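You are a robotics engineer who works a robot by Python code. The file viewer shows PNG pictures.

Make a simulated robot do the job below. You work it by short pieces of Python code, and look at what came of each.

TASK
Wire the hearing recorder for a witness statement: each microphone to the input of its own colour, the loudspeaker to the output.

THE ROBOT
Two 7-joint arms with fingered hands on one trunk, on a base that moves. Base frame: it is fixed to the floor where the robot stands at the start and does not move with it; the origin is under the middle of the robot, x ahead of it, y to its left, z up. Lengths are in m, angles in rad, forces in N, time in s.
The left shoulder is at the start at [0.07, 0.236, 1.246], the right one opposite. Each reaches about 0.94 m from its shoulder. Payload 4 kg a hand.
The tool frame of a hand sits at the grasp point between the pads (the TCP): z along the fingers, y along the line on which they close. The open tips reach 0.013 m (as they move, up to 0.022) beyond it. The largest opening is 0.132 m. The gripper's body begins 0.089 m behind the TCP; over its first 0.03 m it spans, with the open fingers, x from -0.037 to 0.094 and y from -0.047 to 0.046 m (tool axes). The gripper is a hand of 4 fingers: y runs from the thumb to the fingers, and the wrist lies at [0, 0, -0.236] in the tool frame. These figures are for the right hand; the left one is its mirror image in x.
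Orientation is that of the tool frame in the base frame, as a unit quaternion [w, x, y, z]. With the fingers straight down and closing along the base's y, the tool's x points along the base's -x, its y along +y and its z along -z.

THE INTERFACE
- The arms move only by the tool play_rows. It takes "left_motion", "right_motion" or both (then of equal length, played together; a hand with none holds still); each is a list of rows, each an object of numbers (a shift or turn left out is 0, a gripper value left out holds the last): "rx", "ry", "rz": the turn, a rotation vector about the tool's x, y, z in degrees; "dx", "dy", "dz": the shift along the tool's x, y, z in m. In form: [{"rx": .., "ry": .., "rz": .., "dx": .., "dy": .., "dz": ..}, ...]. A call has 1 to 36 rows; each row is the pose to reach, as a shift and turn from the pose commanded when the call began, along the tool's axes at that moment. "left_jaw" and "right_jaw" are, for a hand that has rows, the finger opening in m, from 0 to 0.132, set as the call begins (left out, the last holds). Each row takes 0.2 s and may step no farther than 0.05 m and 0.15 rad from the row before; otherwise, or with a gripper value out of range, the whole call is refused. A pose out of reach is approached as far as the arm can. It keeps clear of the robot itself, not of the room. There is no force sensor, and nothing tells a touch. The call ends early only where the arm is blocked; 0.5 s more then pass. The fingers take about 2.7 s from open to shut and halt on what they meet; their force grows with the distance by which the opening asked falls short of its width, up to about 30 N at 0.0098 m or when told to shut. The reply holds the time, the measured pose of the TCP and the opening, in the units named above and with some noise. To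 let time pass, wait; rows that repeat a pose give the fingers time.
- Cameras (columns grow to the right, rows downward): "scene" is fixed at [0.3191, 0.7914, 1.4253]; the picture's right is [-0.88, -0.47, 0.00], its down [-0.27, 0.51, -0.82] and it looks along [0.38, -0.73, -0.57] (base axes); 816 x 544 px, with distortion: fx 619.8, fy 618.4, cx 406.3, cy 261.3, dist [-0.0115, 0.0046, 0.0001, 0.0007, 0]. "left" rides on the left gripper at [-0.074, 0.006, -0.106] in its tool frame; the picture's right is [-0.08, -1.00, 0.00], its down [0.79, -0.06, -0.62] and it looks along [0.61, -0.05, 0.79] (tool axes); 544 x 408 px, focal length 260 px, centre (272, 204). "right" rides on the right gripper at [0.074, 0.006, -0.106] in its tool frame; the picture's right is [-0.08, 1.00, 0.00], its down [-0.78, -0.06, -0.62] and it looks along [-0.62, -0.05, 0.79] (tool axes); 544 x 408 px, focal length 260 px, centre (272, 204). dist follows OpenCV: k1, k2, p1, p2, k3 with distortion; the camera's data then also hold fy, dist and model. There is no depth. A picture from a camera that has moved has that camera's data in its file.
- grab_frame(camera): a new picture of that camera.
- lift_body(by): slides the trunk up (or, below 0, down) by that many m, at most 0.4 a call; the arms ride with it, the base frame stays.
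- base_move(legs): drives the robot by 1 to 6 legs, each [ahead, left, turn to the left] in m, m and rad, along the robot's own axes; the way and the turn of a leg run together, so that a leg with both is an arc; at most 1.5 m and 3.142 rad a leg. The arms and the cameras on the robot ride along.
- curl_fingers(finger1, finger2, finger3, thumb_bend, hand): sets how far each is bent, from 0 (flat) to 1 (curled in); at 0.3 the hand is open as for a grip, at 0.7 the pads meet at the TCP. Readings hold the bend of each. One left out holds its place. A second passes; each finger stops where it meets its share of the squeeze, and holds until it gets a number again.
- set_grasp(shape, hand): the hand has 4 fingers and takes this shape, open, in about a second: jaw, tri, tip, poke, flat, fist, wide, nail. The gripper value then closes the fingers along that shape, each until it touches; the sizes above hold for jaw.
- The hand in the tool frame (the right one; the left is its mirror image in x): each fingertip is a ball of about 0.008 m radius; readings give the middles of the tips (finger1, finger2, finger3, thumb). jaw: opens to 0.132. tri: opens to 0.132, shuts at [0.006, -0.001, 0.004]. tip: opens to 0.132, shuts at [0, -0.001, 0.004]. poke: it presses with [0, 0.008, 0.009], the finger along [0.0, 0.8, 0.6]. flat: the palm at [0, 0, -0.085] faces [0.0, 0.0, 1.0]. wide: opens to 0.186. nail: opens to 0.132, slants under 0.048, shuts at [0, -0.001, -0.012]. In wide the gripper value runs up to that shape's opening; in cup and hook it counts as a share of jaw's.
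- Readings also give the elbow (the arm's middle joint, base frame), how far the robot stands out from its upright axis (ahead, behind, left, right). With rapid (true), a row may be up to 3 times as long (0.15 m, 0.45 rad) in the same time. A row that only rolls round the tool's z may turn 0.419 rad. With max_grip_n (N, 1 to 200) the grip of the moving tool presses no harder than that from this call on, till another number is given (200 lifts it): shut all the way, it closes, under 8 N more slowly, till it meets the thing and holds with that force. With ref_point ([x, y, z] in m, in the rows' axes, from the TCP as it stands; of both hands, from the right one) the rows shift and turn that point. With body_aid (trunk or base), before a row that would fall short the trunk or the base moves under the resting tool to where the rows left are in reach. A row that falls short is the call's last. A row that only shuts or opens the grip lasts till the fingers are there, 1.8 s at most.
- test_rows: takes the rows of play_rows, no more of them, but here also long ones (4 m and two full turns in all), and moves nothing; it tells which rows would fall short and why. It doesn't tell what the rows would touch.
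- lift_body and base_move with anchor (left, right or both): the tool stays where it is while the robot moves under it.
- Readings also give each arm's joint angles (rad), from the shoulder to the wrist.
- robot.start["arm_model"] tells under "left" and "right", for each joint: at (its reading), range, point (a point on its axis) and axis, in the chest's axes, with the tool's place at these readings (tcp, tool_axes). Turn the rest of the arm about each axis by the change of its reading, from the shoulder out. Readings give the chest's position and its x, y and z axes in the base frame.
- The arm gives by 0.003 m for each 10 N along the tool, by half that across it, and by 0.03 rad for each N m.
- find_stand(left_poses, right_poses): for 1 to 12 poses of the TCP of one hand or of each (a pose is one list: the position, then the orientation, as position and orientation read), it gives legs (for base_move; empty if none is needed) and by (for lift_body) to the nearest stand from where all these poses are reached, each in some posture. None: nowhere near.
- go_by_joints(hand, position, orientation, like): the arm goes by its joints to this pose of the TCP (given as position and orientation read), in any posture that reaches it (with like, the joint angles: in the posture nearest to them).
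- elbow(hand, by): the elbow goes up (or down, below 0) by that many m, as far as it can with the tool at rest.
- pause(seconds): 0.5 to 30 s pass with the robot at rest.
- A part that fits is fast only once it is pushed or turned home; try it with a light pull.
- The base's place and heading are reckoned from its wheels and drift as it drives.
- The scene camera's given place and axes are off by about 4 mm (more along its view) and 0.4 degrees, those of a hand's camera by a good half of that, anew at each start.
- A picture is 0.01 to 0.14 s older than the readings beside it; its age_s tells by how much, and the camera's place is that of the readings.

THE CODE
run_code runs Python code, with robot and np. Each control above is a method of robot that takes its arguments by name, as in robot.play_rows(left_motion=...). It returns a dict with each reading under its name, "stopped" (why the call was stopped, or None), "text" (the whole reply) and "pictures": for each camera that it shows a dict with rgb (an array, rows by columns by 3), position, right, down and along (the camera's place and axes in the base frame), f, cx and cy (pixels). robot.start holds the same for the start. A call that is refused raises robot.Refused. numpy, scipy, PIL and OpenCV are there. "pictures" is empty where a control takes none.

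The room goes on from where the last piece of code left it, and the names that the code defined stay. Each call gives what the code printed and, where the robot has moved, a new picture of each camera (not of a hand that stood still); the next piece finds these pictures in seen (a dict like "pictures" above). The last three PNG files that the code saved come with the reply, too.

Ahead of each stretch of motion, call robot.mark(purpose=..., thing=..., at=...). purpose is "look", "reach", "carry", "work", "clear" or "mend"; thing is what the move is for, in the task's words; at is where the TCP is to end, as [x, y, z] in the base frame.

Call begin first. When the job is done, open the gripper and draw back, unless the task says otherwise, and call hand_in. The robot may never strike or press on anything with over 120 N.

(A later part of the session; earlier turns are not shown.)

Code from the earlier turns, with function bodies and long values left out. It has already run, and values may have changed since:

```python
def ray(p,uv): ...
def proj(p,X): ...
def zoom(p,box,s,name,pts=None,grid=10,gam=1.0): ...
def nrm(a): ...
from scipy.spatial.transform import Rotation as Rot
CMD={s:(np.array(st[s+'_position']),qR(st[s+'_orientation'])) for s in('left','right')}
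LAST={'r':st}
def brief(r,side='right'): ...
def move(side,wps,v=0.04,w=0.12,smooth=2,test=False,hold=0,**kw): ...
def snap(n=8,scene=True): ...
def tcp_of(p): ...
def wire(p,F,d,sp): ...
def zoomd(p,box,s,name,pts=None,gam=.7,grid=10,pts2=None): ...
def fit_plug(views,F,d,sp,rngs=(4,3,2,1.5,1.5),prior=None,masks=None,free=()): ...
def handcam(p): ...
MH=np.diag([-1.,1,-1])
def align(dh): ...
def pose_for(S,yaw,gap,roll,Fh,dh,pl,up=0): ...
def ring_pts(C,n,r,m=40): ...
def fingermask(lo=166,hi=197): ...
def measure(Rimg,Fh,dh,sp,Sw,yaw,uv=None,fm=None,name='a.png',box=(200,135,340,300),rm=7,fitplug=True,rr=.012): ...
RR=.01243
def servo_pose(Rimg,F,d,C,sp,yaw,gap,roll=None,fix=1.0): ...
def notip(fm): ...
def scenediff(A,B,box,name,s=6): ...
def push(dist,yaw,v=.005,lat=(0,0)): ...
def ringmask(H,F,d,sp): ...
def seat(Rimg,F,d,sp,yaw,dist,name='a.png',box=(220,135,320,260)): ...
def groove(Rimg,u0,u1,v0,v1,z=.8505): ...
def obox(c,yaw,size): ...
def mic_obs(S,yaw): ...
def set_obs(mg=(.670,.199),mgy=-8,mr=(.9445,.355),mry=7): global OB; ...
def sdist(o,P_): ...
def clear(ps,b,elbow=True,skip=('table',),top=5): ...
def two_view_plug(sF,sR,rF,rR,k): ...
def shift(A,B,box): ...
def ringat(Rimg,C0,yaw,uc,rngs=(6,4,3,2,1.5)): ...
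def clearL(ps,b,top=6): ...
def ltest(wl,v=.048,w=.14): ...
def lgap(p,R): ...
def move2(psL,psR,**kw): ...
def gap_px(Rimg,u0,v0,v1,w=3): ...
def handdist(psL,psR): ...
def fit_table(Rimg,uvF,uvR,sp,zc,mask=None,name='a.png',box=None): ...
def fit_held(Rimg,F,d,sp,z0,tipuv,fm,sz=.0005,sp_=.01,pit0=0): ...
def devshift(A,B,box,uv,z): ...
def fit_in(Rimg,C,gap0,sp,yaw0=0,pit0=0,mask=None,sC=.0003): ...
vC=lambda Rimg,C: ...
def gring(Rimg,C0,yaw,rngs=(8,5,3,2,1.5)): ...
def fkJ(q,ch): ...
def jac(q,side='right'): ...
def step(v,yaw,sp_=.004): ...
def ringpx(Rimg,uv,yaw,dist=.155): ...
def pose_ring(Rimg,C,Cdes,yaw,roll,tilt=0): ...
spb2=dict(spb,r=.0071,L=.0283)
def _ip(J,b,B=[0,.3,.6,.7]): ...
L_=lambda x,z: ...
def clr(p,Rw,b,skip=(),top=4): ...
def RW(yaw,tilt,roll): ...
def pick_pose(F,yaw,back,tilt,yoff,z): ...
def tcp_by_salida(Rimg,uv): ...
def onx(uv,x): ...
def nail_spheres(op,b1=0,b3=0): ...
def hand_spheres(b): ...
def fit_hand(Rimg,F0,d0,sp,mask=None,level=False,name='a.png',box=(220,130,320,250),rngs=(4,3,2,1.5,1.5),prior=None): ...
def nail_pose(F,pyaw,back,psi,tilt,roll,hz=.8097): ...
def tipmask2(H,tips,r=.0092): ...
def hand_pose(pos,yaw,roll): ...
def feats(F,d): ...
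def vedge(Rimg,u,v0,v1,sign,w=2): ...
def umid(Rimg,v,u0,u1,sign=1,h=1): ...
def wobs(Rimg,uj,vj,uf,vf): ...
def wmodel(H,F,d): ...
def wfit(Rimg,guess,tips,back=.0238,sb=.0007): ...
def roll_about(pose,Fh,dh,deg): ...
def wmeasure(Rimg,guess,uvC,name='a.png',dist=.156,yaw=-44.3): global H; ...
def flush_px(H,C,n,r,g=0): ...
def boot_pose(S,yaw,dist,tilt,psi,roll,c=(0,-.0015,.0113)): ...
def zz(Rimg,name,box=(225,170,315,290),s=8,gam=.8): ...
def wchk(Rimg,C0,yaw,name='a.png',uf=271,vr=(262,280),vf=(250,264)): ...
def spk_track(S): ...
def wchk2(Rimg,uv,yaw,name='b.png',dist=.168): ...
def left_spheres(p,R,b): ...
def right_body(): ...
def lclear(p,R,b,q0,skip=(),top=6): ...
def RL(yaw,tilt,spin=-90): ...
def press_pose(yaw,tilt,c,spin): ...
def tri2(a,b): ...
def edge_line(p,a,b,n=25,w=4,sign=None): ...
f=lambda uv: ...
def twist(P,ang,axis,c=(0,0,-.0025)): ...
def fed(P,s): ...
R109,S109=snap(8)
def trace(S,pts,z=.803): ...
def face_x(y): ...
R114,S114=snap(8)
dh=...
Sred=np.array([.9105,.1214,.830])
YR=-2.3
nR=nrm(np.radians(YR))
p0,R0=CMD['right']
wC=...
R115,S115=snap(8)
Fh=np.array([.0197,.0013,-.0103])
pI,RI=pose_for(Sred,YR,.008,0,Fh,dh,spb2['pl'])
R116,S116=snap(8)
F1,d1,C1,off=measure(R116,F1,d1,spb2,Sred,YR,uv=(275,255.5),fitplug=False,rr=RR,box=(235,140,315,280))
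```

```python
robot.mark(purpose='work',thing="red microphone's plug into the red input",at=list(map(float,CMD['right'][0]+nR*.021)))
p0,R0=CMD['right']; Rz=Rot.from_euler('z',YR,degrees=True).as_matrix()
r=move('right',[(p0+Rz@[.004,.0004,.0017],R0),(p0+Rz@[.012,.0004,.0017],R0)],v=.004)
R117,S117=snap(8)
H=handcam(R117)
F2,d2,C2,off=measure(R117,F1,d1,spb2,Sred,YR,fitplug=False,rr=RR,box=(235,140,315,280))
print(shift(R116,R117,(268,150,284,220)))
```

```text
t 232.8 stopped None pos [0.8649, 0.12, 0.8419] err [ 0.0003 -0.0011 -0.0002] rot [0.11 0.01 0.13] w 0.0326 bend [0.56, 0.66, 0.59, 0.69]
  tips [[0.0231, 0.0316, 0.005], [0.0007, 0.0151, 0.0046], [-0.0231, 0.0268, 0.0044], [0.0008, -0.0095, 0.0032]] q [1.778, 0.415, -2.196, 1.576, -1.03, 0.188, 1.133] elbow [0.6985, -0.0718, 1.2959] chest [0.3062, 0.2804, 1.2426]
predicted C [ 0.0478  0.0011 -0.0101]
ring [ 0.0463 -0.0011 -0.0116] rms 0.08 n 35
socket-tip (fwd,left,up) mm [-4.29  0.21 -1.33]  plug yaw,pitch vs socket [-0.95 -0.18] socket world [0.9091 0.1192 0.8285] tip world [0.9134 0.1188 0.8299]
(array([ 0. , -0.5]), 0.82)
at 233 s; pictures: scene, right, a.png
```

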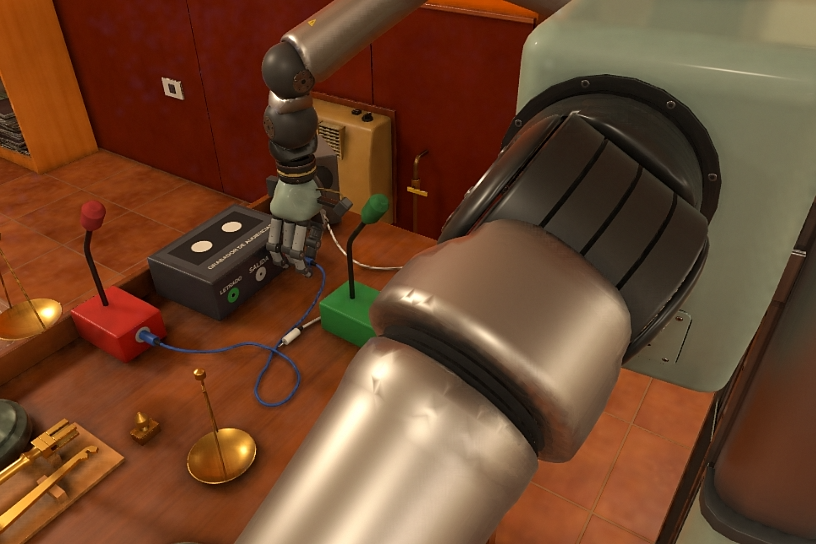

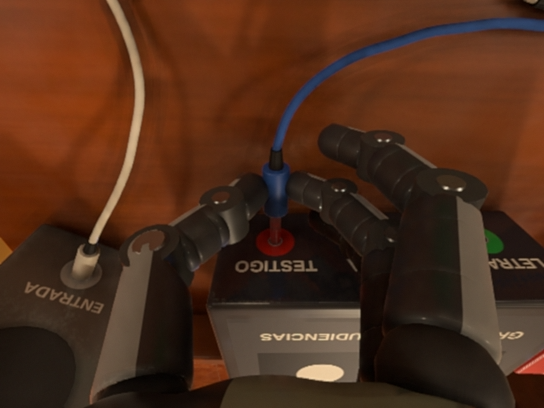

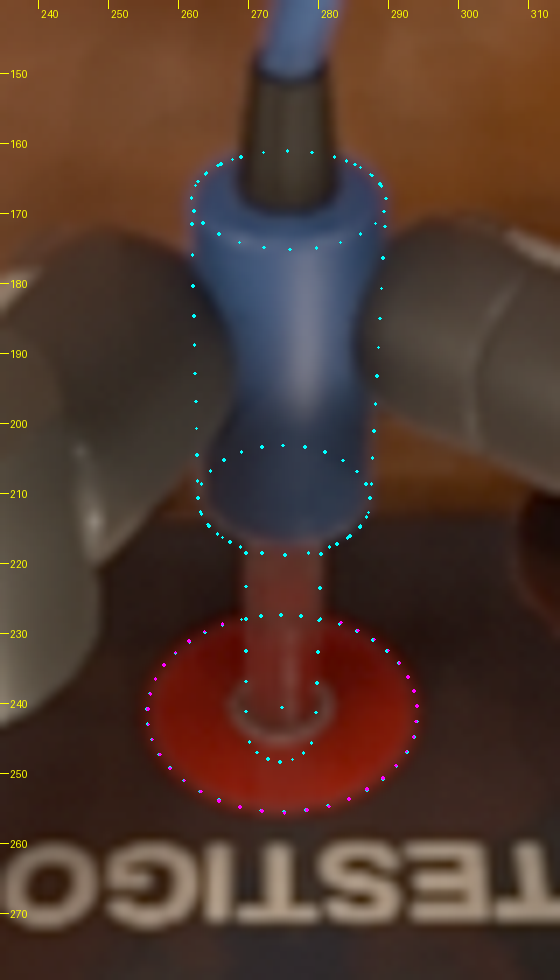

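```python
r=step([10,0.1,-0.5],YR,.005)
R118,S118=snap(6)
C3=ringat(R118,C2-np.array([.010,0,0]),YR,275,rngs=(3,2,1.5,1.5))
r=robot.curl_fingers(finger2=.615,thumb_bend=.615,finger3=.3,finger1=.45,hand='right'); LAST['r']=r; brief(r)
R119,S119=snap(8)
def lchk(Rimg,C0,yaw,spx=spb2,name='a.png',g=None,win=(6,26)):
    H=handcam(Rimg); t,R=tcp_of(Rimg); Rw=R@MH; n=Rw.T@nrm(np.radians(yaw))
    C=ringat(Rimg,C0,yaw,proj(H,C0)[0],rngs=(3,2,1.5,1.5)); uc,vc=proj(H,C); vb=proj(H,ring_pts(C,n,RR)[0])[:,1].max()
    if g is None:
        vfe=vedge(Rimg,uc,vb-win[1],vb-win[0],+1); gs=np.linspace(-.003,.02,231); g=gs[np.argmin([abs(flush_px(H,C,n,spx['r'],g)-(vb-vfe)) for g in gs])]
        print('px',round(vb-vfe,2),'flush',round(flush_px(H,C,n,spx['r']),2),'gap mm',round(g*1e3,1))
    zoomd(H,(int(uc)-40,int(vc)-85,int(uc)+40,int(vc)+28),8,name,np.r_[wire(H,C-n*g,n,spx),proj(H,ring_pts(C,n,RR)[0])])
    print('C',C,'axis at x=0',C-n*C[0]/n[0],'dist',C[0]/n[0]); return C,g
C4,g4=lchk(R119,C3,YR,g=.016)
```

```text
t 233.9 stopped None pos [0.8731, 0.1205, 0.8406] err [-0.0015 -0.0003 -0.001 ] rot [-0.12  0.23  0.13] w 0.0326 bend [0.56, 0.66, 0.59, 0.69]
  tips [[0.0231, 0.0316, 0.005], [0.0007, 0.0151, 0.0046], [-0.0231, 0.0268, 0.0044], [0.0008, -0.0095, 0.0032]] q [1.772, 0.4, -2.197, 1.531, -1.031, 0.209, 1.11] elbow [0.7024, -0.0675, 1.2898] chest [0.3054, 0.2805, 1.2426]
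ring [ 0.0391 -0.0006 -0.012 ] rms 0.07 n 29
   world [0.9113 0.1191 0.8291] err [-0.0023 -0.002  -0.0001]
t 235.1 stopped None pos [0.8753, 0.1199, 0.8417] err [ 0.0007 -0.0009  0.0001] rot [-0.    0.    0.02] w 0.0626 bend [0.45, 0.61, 0.38, 0.6]
  tips [[0.024, 0.0491, 0.0052], [0.0001, 0.0233, 0.0054], [-0.0225, 0.0614, 0.0069], [-0.0003, -0.0248, 0.003]] q [1.773, 0.4, -2.197, 1.529, -1.03, 0.208, 1.108] elbow [0.7024, -0.0675, 1.2898] chest [0.3062, 0.2805, 1.2426]
ring [ 0.0365 -0.0006 -0.0125] rms 0.08 n 29
   world [0.9107 0.1198 0.8291] err [-0.0003 -0.0013  0.0002]
C [ 0.0365 -0.0006 -0.0125] axis at x=0 [ 0.      0.0018 -0.0127] dist 0.03658590721706536
at 235 s; pictures: scene, right, a.png
```

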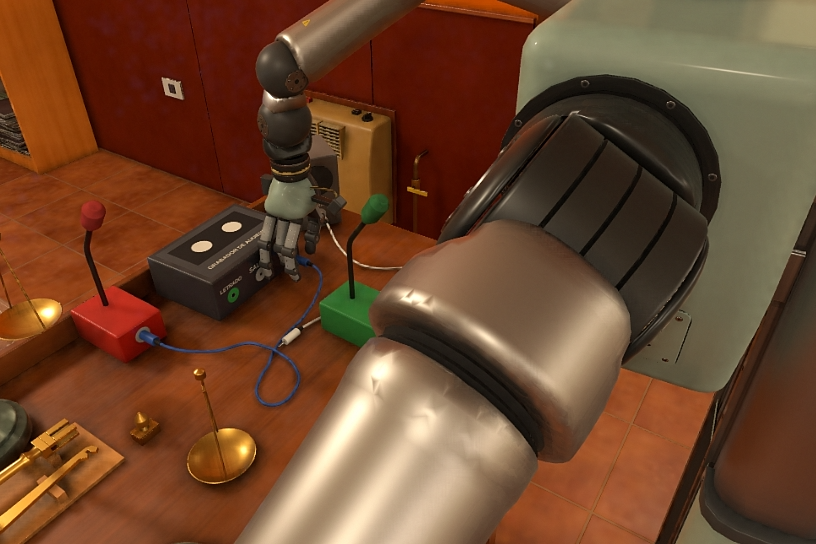

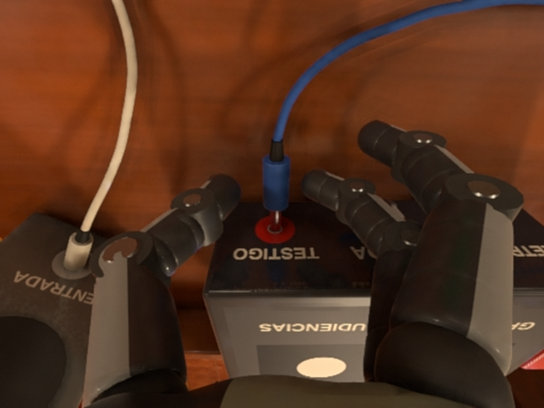

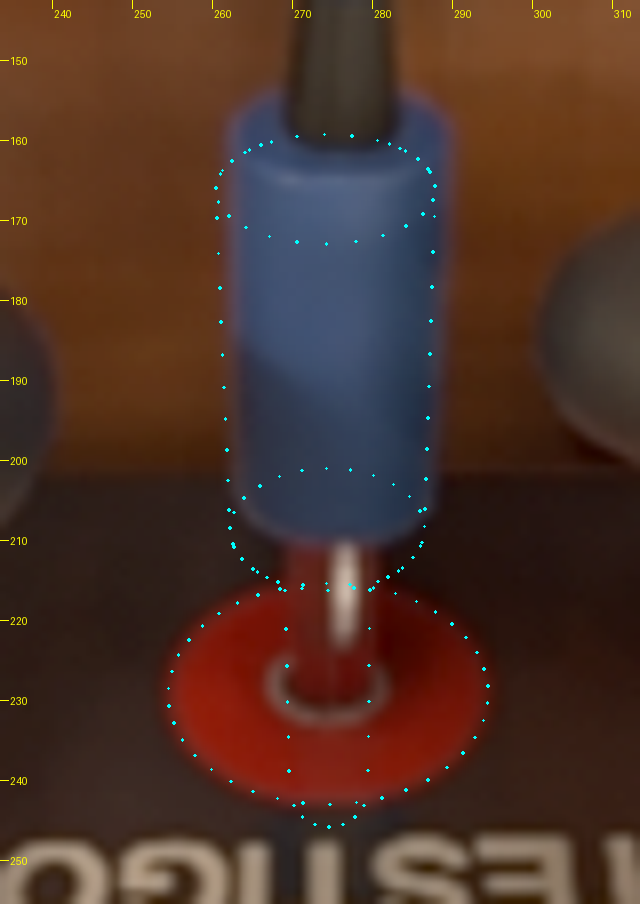

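```python
p,R=CMD['right']; Sw=p+(R@MH)@C4; print(Sw)
pp,Rw=boot_pose(Sw,YR,.0532,11,2.5,0,c=(0,.0025,-.002))
print(clr(pp,Rw,(.45,.61,.3,.6),top=4), clr(pp+nR*.0193,Rw,(.45,.68,.3,.68),top=4))
robot.mark(purpose='reach',thing="red microphone's plug, behind its barrel",at=list(map(float,pp)))
r=move('right',[(pp,Rw@MH)],v=.012,w=.10)
R120,S120=snap(8)
C5,g5=lchk(R120,Rw.T@(Sw-pp),YR,g=.0193)
```

```text
[0.9111 0.1211 0.8289]
[(12.5, 'table', 'f1'), (16.8, 'table', 'f2'), (18.7, 'table', 'th'), (21.3, 'table', 'f3')] [(2.5, 'rec', 'f3'), (12.5, 'table', 'f1'), (16.9, 'table', 'f2'), (19.4, 'table', 'th')]
t 236.2 stopped None pos [0.8572, 0.1182, 0.8303] err [-0.0003 -0.0025 -0.0006] rot [-0.22 -0.15 -0.11] w 0.0626 bend [0.45, 0.61, 0.3, 0.61]
  tips [[0.024, 0.0491, 0.0052], [0.0001, 0.0233, 0.0054], [-0.0231, 0.0742, 0.0048], [-0.0002, -0.0248, 0.0039]] q [1.768, 0.487, -2.201, 1.778, -0.963, -0.126, 1.26] elbow [0.6894, -0.0964, 1.2895] chest [0.306, 0.2803, 1.2426]
ring [ 0.0531  0.0008 -0.0102] rms 0.06 n 28
   world [0.9107 0.1211 0.8296] err [-0.0009 -0.0004 -0.0015]
C [ 0.0531  0.0008 -0.0102] axis at x=0 [0.     0.003  0.0003] dist 0.05414558922985544
at 236 s; pictures: scene, right, a.png
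```

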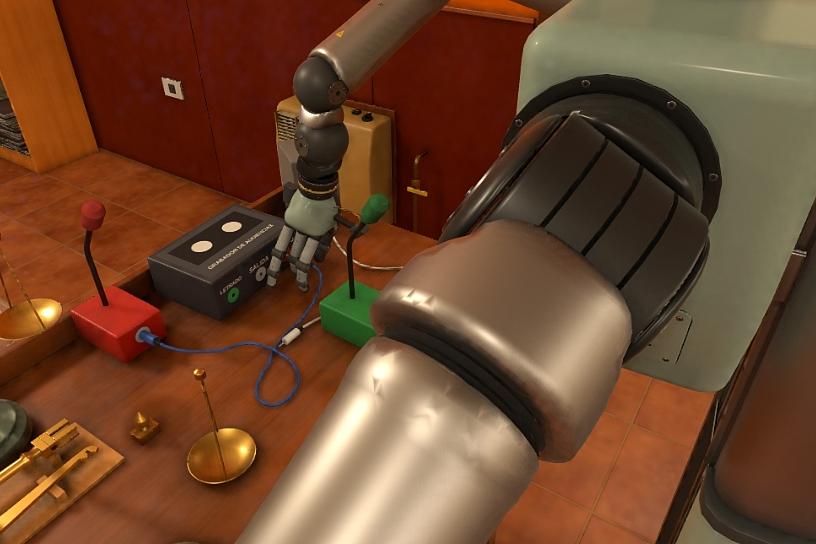

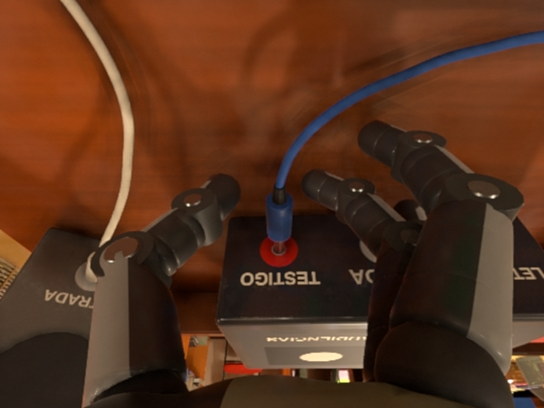

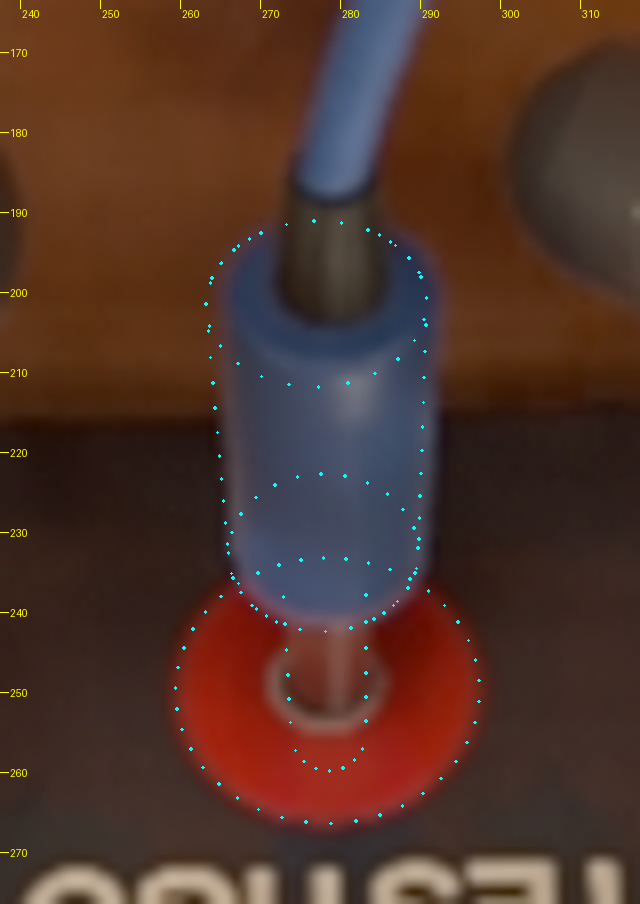

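```python
p,R=CMD['right']; Sw=p+(R@MH)@C5
pp,Rw=boot_pose(Sw,YR,.0535,11,3.8,0,c=(0,.003,-.002))
r=move('right',[(pp,Rw@MH)],v=.012,w=.10)
r=robot.curl_fingers(finger2=.78,thumb_bend=.73,hand='right'); LAST['r']=r; brief(r)
R121,S121=snap(8)
C6,g6=lchk(R121,Rw.T@(Sw-pp),YR,g=.019)
```

```text
t 236.8 stopped None pos [0.8585, 0.1195, 0.8328] err [ 0.0007 -0.0013 -0.0001] rot [-0.09 -0.15 -0.13] w 0.0626 bend [0.45, 0.61, 0.3, 0.61]
  tips [[0.024, 0.0491, 0.0052], [0.0001, 0.0233, 0.0054], [-0.0231, 0.0742, 0.0048], [-0.0002, -0.0248, 0.0039]] q [1.768, 0.496, -2.182, 1.782, -0.979, -0.124, 1.229] elbow [0.689, -0.0968, 1.2839] chest [0.3064, 0.2792, 1.239]
t 238.0 stopped None pos [0.8551, 0.1168, 0.8285] err [-0.0027 -0.004  -0.0044] rot [-0.32  0.19 -0.15] w 0.038 bend [0.45, 0.71, 0.3, 0.72]
  tips [[0.024, 0.0491, 0.0052], [0.0004, 0.0096, 0.0014], [-0.0231, 0.0742, 0.0048], [0.0006, 0.0013, 0.0]] q [1.763, 0.497, -2.187, 1.782, -0.979, -0.126, 1.229] elbow [0.6873, -0.0968, 1.2822] chest [0.3046, 0.278, 1.2404]
ring [ 0.0519 -0.0004 -0.014 ] rms 0.31 n 16
   world [0.9082 0.1158 0.8243] err [-0.0033 -0.0058 -0.0046]
C [ 0.0519 -0.0004 -0.014 ] axis at x=0 [ 0.      0.003  -0.0041] dist 0.05294372909195477
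at 238 s; pictures: scene, right, a.png
```

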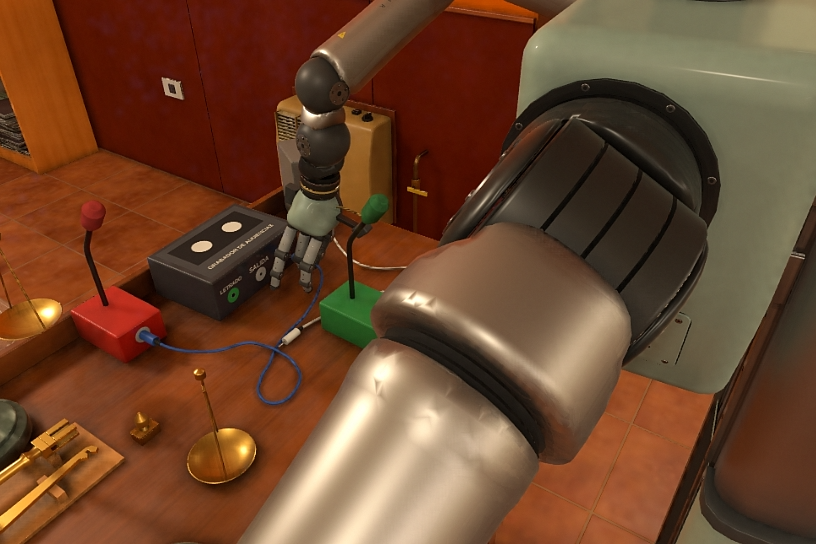

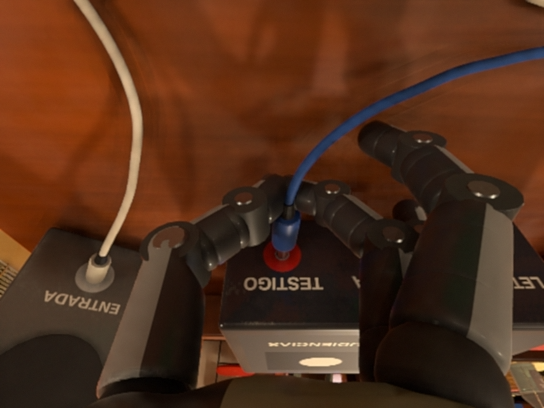

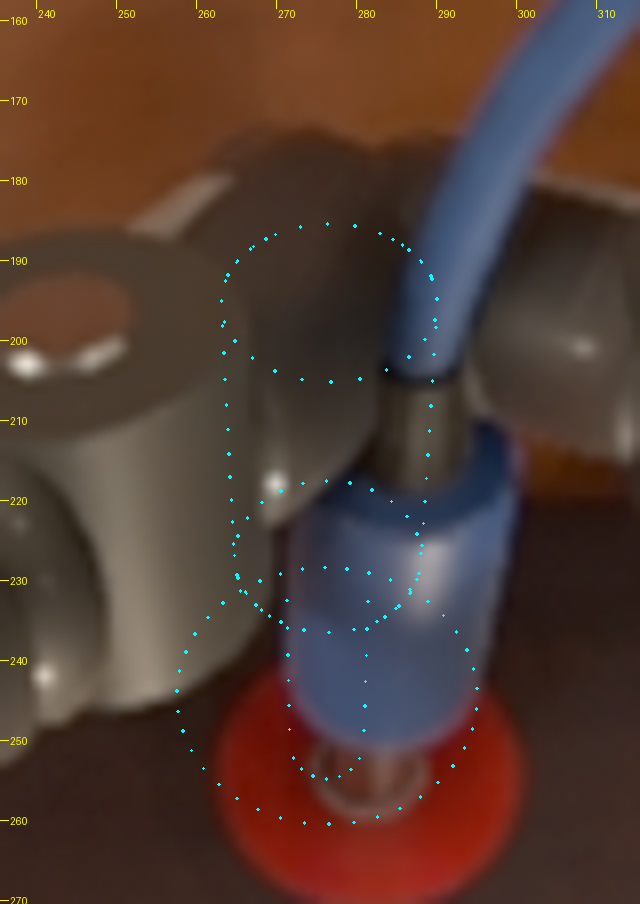

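```python
robot.mark(purpose='mend',thing="red microphone's plug, grip anew behind its barrel",at=list(map(float,CMD['right'][0])))
r=robot.curl_fingers(finger2=.625,thumb_bend=.625,hand='right'); LAST['r']=r; brief(r)
R122,S122=snap(8)
print('rec',devshift(S109,S122,(150,205,225,300),(190,250),.87))
zoom(R122,(230,160,330,285),7,'b.png',gam=.7)
```

```text
t 239.3 stopped None pos [0.8589, 0.1195, 0.8323] err [ 0.0011 -0.0013 -0.0006] rot [-0.1  -0.15 -0.01] w 0.0602 bend [0.45, 0.63, 0.3, 0.62]
  tips [[0.024, 0.0491, 0.0052], [-0.0002, 0.0199, 0.0043], [-0.0231, 0.0742, 0.0048], [0.0001, -0.0225, 0.0046]] q [1.768, 0.496, -2.182, 1.782, -0.979, -0.124, 1.229] elbow [0.6908, -0.0992, 1.281] chest [0.3054, 0.2792, 1.2398]
rec (array([0., 0., 0.]), 0.999)
at 239 s; pictures: scene, right, b.png
```

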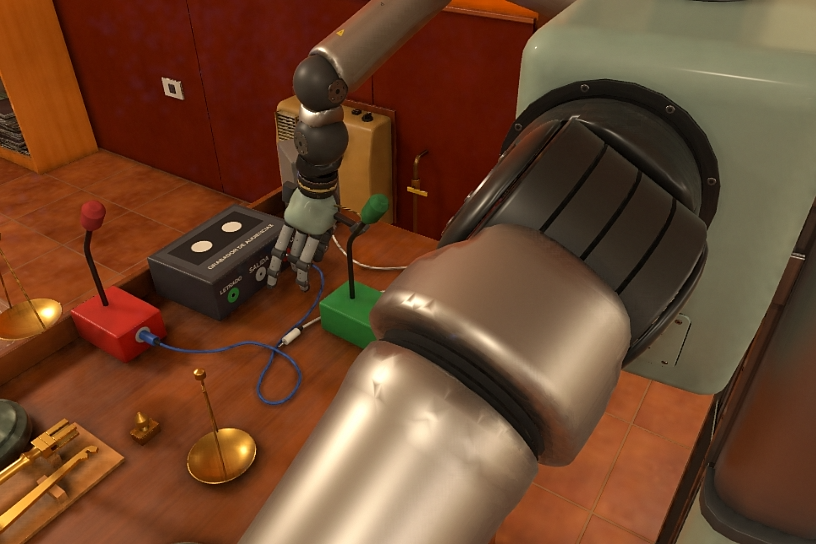

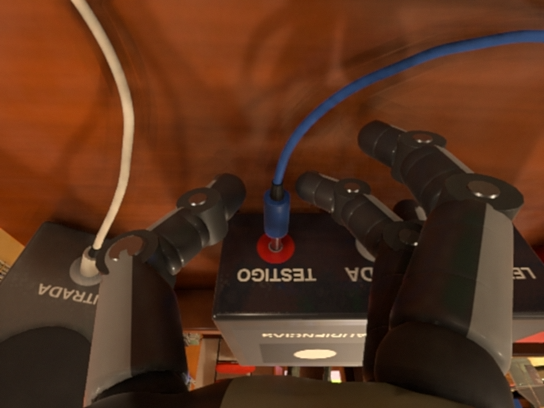

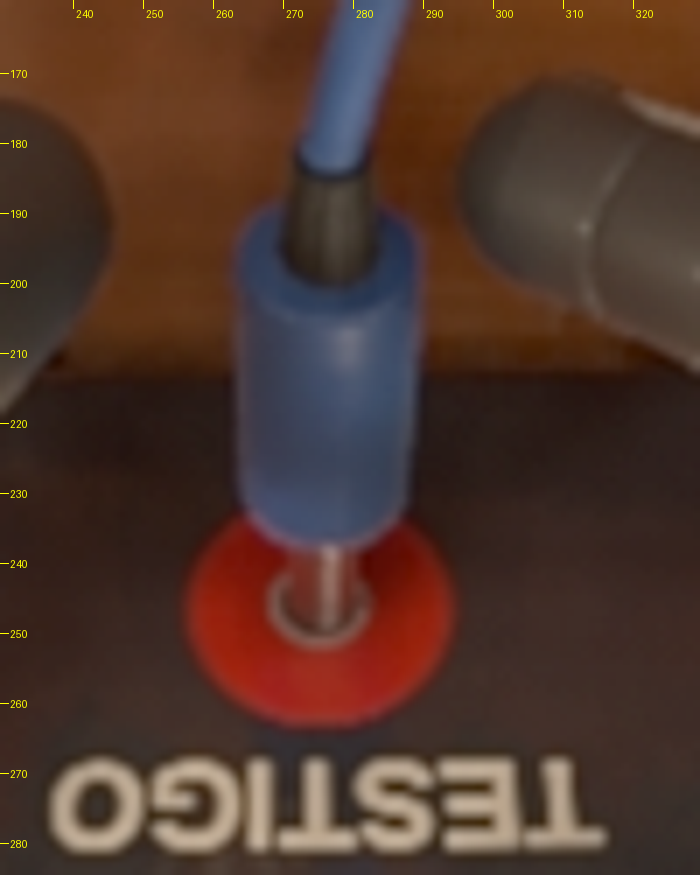

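```python
H=handcam(R122); o,dd=ray(H,(275.2,246.5)); C7,g7=lchk(R122,o+dd*.174,YR,g=.020)
t,R=tcp_of(R122); n=(R@MH).T@nR
F7,d7,_,E=fit_plug([H],C7-n*.02,n,spb2,rngs=(2,1.5,1.5),prior=lambda F,d:np.cross(C7-F,d)/.0002)
print('gap',(C7-F7)@n,'boot at x=0',F7-d7*F7[0]/d7[0],'rear',F7-d7*.0283)
zoomd(H,(235,160,315,275),8,'a.png',wire(H,F7,d7,spb2))
```

```text
ring [ 0.0523 -0.0012 -0.0123] rms 0.07 n 28
   world [0.9101 0.1205 0.8292] err [-0.0014 -0.0004 -0.0018]
C [ 0.0523 -0.0012 -0.0123] axis at x=0 [ 0.      0.0022 -0.002 ] dist 0.05338500749093754
F [ 0.0319  0.0004 -0.0076] yaw -4.53 pitch -13.06 rms 0.11 {}
gap 0.0209231909471631 boot at x=0 [ 0.      0.0029 -0.0001] rear [ 0.0045  0.0026 -0.0012]
at 239 s; pictures: a.png
```

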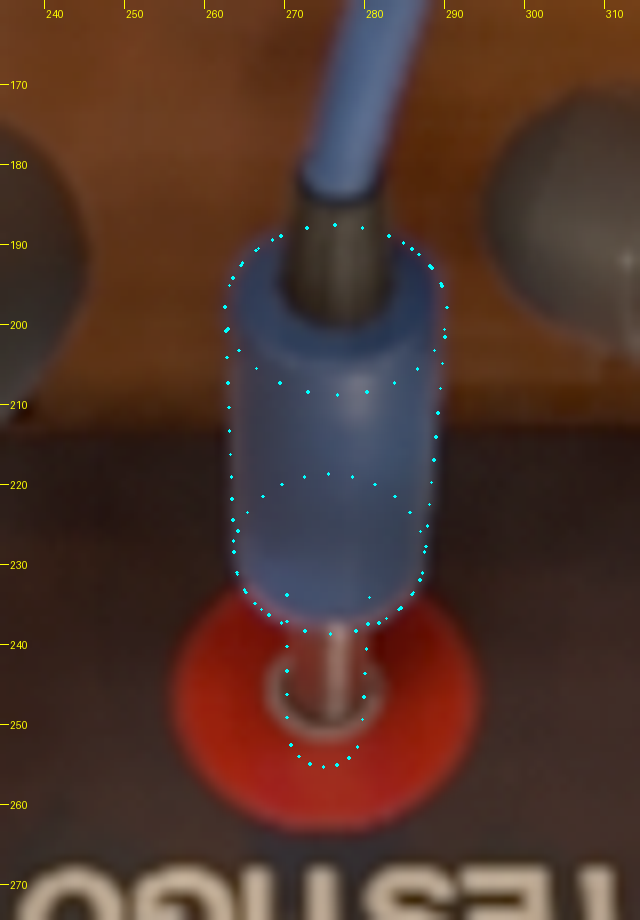

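```python
p,R=CMD['right']; Sw=p+(R@MH)@C7
pp,Rw=boot_pose(Sw,YR,.0552,11,3.8,0,c=(0,-.0005,-.004))
r=move('right',[(pp,Rw@MH)],v=.012,w=.10)
R123,S123=snap(6); C8,g8=lchk(R123,Rw.T@(Sw-pp),YR,g=.0202)
```

```text
t 239.9 stopped None pos [0.8557, 0.1223, 0.8338] err [ 0.0001 -0.0013 -0.0009] rot [-0.1  -0.15 -0.01] w 0.0606 bend [0.45, 0.62, 0.3, 0.62]
  tips [[0.024, 0.0491, 0.0052], [-0.0002, 0.0215, 0.0049], [-0.0231, 0.0742, 0.0048], [-0.0005, -0.0229, 0.0033]] q [1.77, 0.494, -2.178, 1.791, -0.983, -0.126, 1.237] elbow [0.6918, -0.0955, 1.286] chest [0.3052, 0.2792, 1.2398]
ring [ 0.054  -0.0035 -0.0143] rms 0.04 n 28
   world [0.9099 0.1197 0.8299] err [-0.0014 -0.0018 -0.0012]
C [ 0.054  -0.0035 -0.0143] axis at x=0 [ 0.      0.0001 -0.0037] dist 0.05510283277787389
at 240 s; pictures: scene, a.png
```

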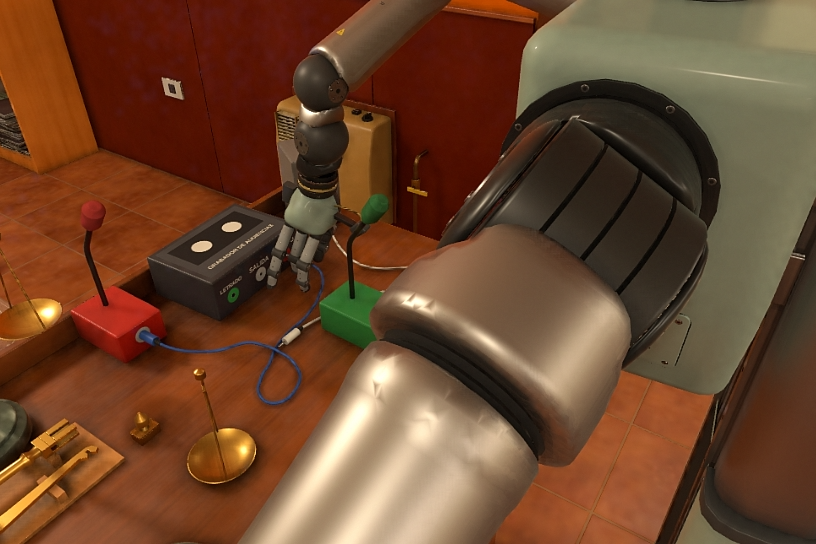

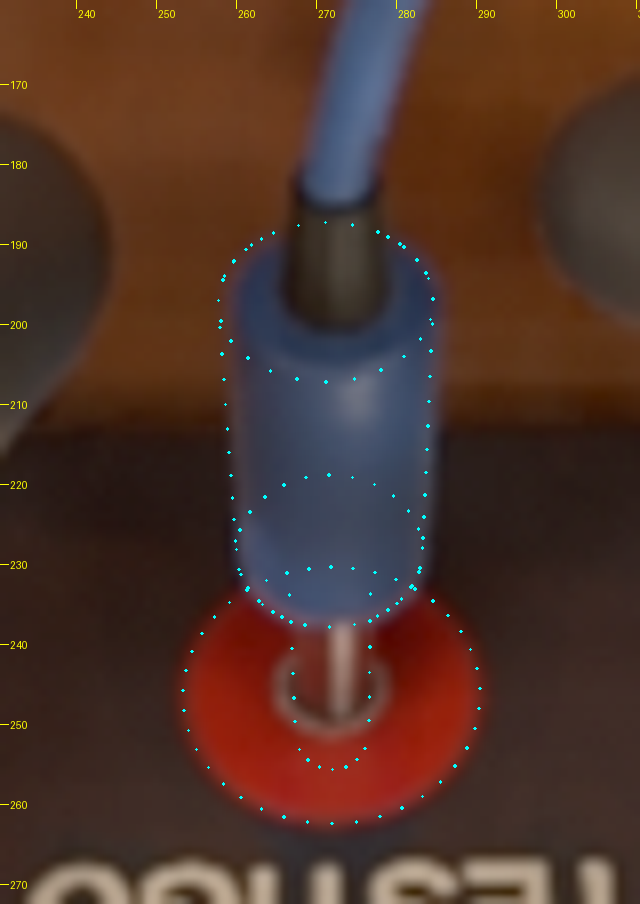

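```python
r=robot.curl_fingers(finger2=.705,thumb_bend=.70,hand='right'); LAST['r']=r; brief(r)
R124,S124=snap(6); C9,g9=lchk(R124,C8,YR,g=.0202)
```

```text
t 241.2 stopped None pos [0.8544, 0.121, 0.834] err [-0.0012 -0.0026 -0.0007] rot [-0.1  -0.04 -0.01] w 0.0472 bend [0.45, 0.7, 0.3, 0.7]
  tips [[0.024, 0.0491, 0.0052], [0.0007, 0.0073, 0.0047], [-0.0231, 0.0742, 0.0048], [-0.0001, -0.0095, 0.0035]] q [1.768, 0.494, -2.178, 1.791, -0.984, -0.126, 1.237] elbow [0.6889, -0.0975, 1.2851] chest [0.3049, 0.2791, 1.2398]
ring [ 0.0555 -0.0031 -0.0142] rms 0.06 n 28
   world [0.9122 0.1194 0.8283] err [-0.0006 -0.0025 -0.0031]
C [ 0.0555 -0.0031 -0.0142] axis at x=0 [ 0.      0.0006 -0.0035] dist 0.0566603580635629
at 241 s; pictures: scene, right, a.png
```

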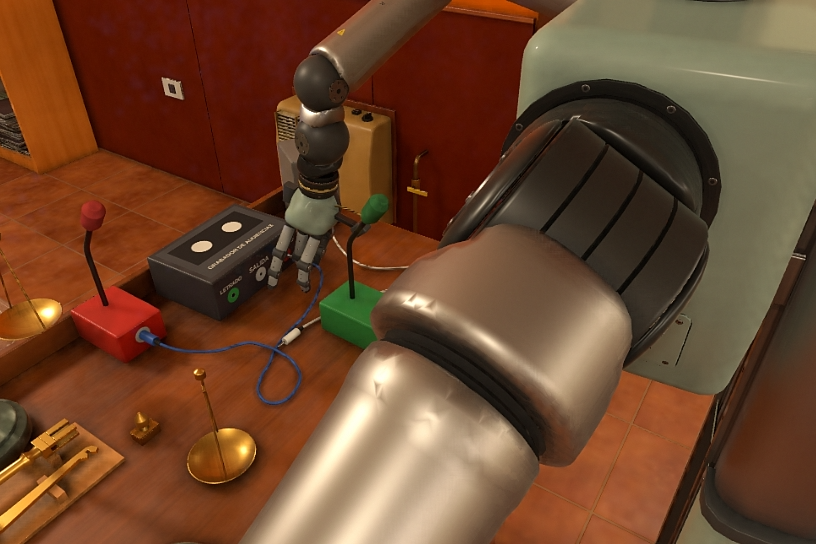

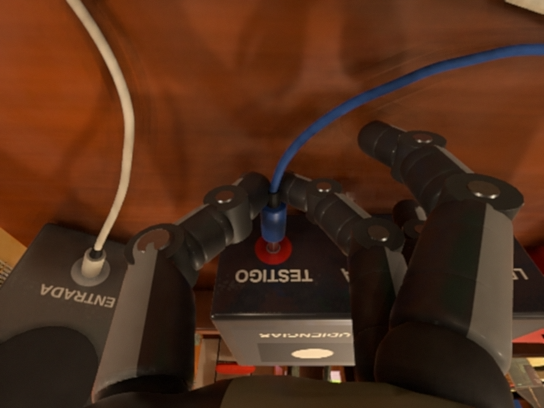

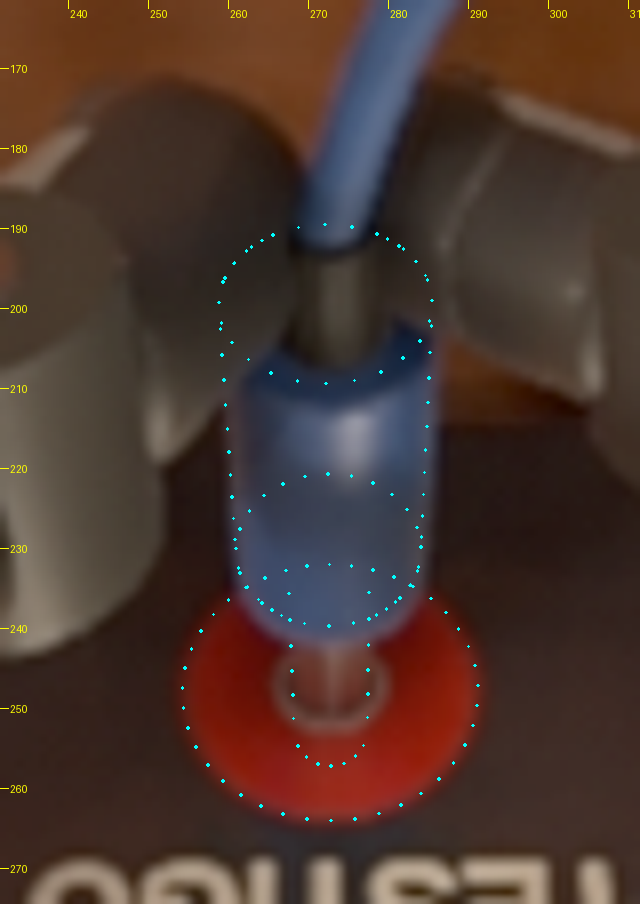

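```python
robot.mark(purpose='work',thing="red microphone's plug, push it home in the red input",at=list(map(float,CMD['right'][0]+nR*.02)))
Pb=CMD['right']; lR=nrm(np.radians(YR+90))
def fedR(P,s,l=0,u=0): return (P[0]+nR*s*1e-3+lR*l*1e-3+np.array([0,0,u*1e-3]),P[1])
cT=(0,-.001,-.004)
r=move('right',[twist(fedR(Pb,3.5,-.3),5,nR,cT),twist(fedR(Pb,8,-.6),-5,nR,cT),twist(fedR(Pb,11,-.8),0,nR,cT)],v=.004,w=.09,smooth=1)
R125,S125=snap(6); print('rec',devshift(S109,S125,(150,205,225,300),(190,250),.87))
zoom(R125,(230,160,330,285),7,'b.png',gam=.7)
```

```text
t 242.5 stopped None pos [0.8635, 0.1215, 0.8326] err [-0.003  -0.0009 -0.0021] rot [-0.32  0.31 -0.15] w 0.05 bend [0.45, 0.68, 0.3, 0.7]
  tips [[0.024, 0.0491, 0.0052], [0.0002, 0.0108, 0.0065], [-0.0231, 0.0742, 0.0048], [-0.0002, -0.0112, 0.0038]] q [1.758, 0.485, -2.166, 1.745, -0.995, -0.103, 1.211] elbow [0.6945, -0.0933, 1.2817] chest [0.306, 0.2778, 1.2399]
rec (array([0., 0., 0.]), 0.999)
at 242 s; pictures: scene, right, b.png
```

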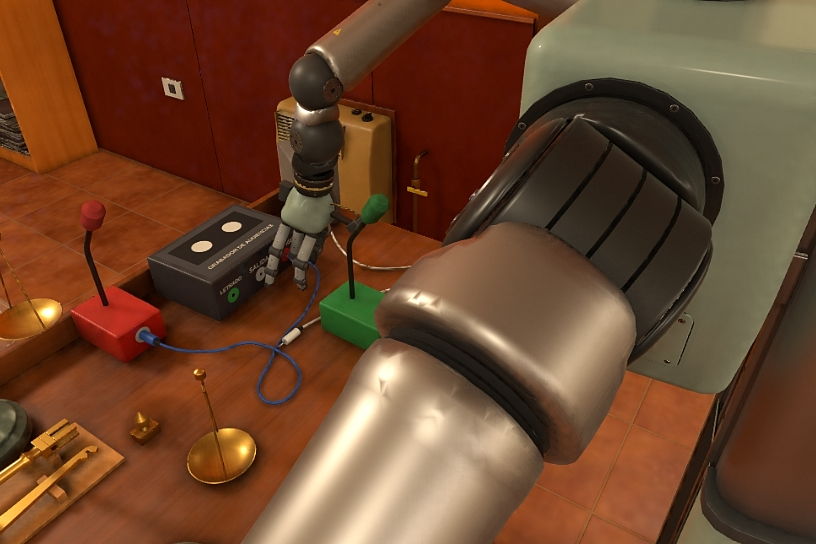

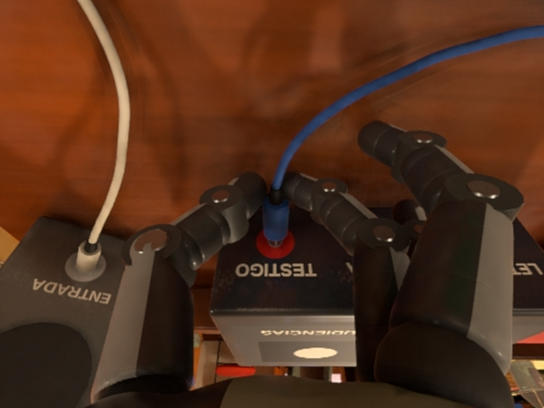

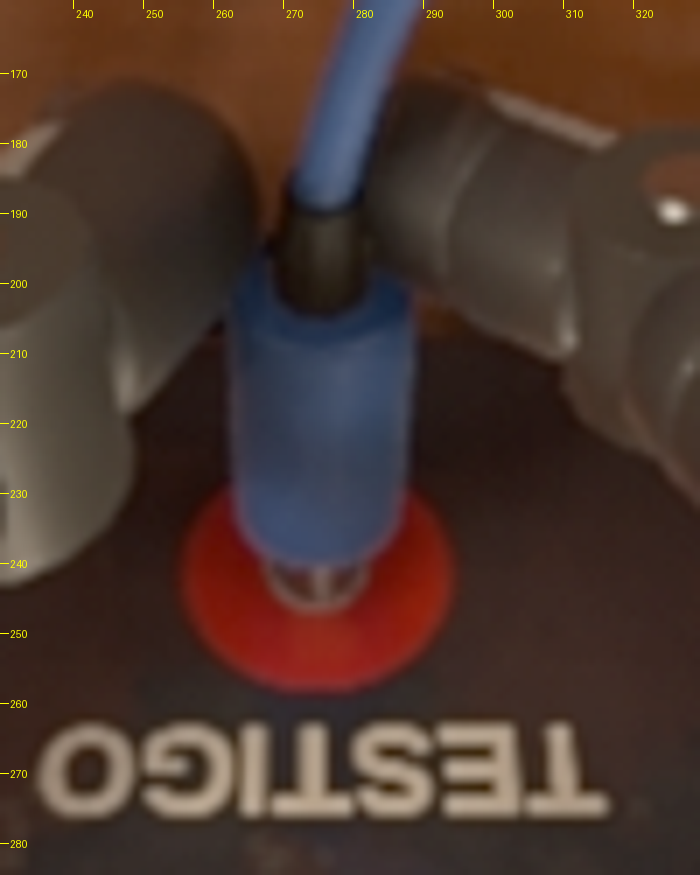

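```python
H=handcam(R125); o,dd=ray(H,(275,241.7)); C10,g10=lchk(R125,o+dd*.170,YR,g=.011,name='a.png')
r=robot.curl_fingers(finger2=.75,thumb_bend=.715,hand='right'); LAST['r']=r; brief(r)
R126,S126=snap(6); C11,g11=lchk(R126,C10,YR,g=.011,name='b.png')
```

```text
ring [ 0.0471 -0.0012 -0.0119] rms 0.07 n 28
   world [0.9112 0.1204 0.8297] err [-0.0039 -0.0021 -0.002 ]
C [ 0.0471 -0.0012 -0.0119] axis at x=0 [ 0.      0.002  -0.0031] dist 0.048072921259509224
t 243.5 stopped None pos [0.863, 0.118, 0.8308] err [-0.0035 -0.0044 -0.0039] rot [-0.21  0.31 -0.14] w 0.046 bend [0.45, 0.7, 0.3, 0.71]
  tips [[0.024, 0.0491, 0.0052], [0.0005, 0.0101, 0.0045], [-0.0231, 0.0742, 0.0048], [-0.0006, -0.0065, 0.0024]] q [1.754, 0.489, -2.169, 1.747, -0.99, -0.105, 1.206] elbow [0.6908, -0.0976, 1.2805] chest [0.3049, 0.2773, 1.2402]
ring [ 0.0474  0.0003 -0.0095] rms 0.08 n 28
   world [0.9103 0.1193 0.8289] err [-0.0046 -0.0045 -0.0051]
C [ 0.0474  0.0003 -0.0095] axis at x=0 [ 0.      0.0034 -0.0007] dist 0.04831297901618668
at 243 s; pictures: scene, right, a.png, b.png
```

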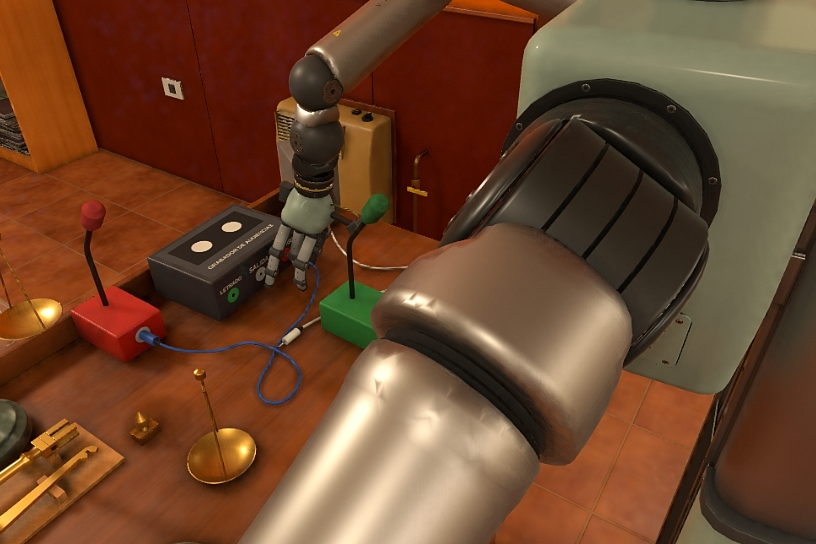

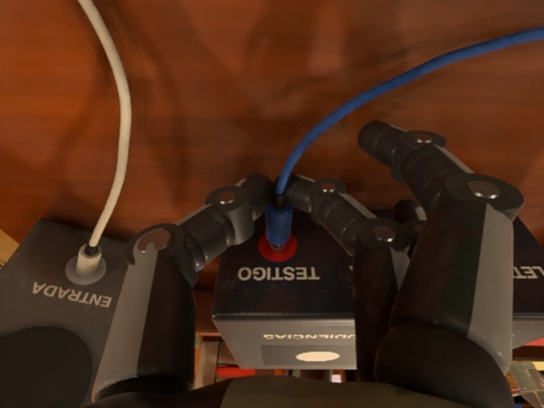

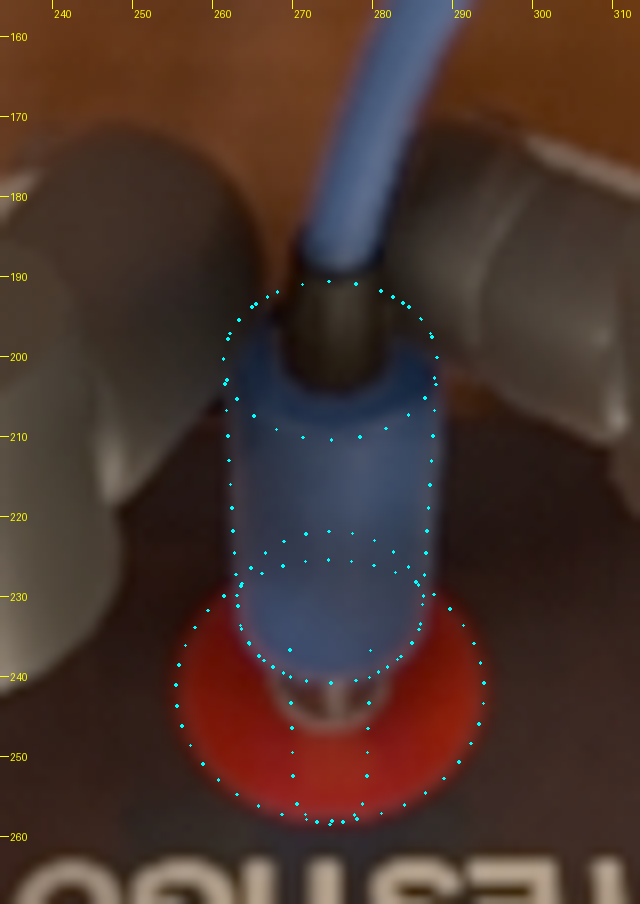

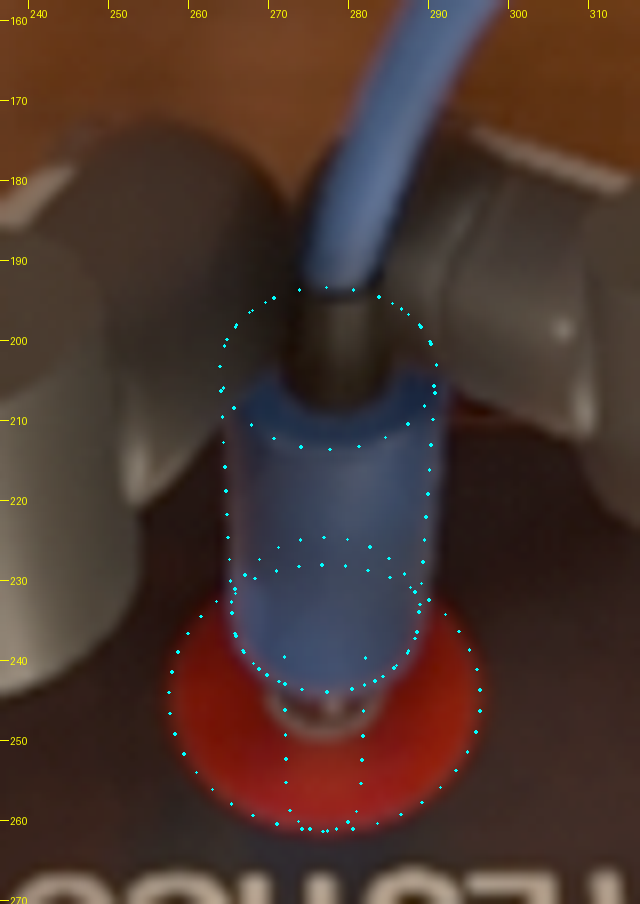

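```python
Pb=CMD['right']; cT=(0,.003,-.001)
r=move('right',[twist(fedR(Pb,2,-2.8,-1.6),6,nR,cT),twist(fedR(Pb,5.5,-3,-1.5),-6,nR,cT),twist(fedR(Pb,8,-3,-1.3),0,nR,cT)],v=.004,w=.09,smooth=1)
R127,S127=snap(6); print('rec',devshift(S109,S127,(150,205,225,300),(190,250),.87))
zoom(R127,(230,160,330,285),7,'b.png',gam=.7)
```

```text
t 244.8 stopped None pos [0.8661, 0.1139, 0.829] err [-0.0083 -0.0052 -0.0044] rot [-0.47  0.54  0.18] w 0.0422 bend [0.45, 0.7, 0.3, 0.74]
  tips [[0.024, 0.0491, 0.0052], [0.0002, 0.0082, 0.0042], [-0.0231, 0.0742, 0.0048], [-0.0002, -0.0029, 0.0]] q [1.74, 0.49, -2.162, 1.723, -0.995, -0.101, 1.182] elbow [0.6888, -0.0945, 1.2767] chest [0.3033, 0.277, 1.2399]
rec (array([0.0017, 0.0005, 0.    ]), 0.992)
at 245 s; pictures: scene, right, b.png
```

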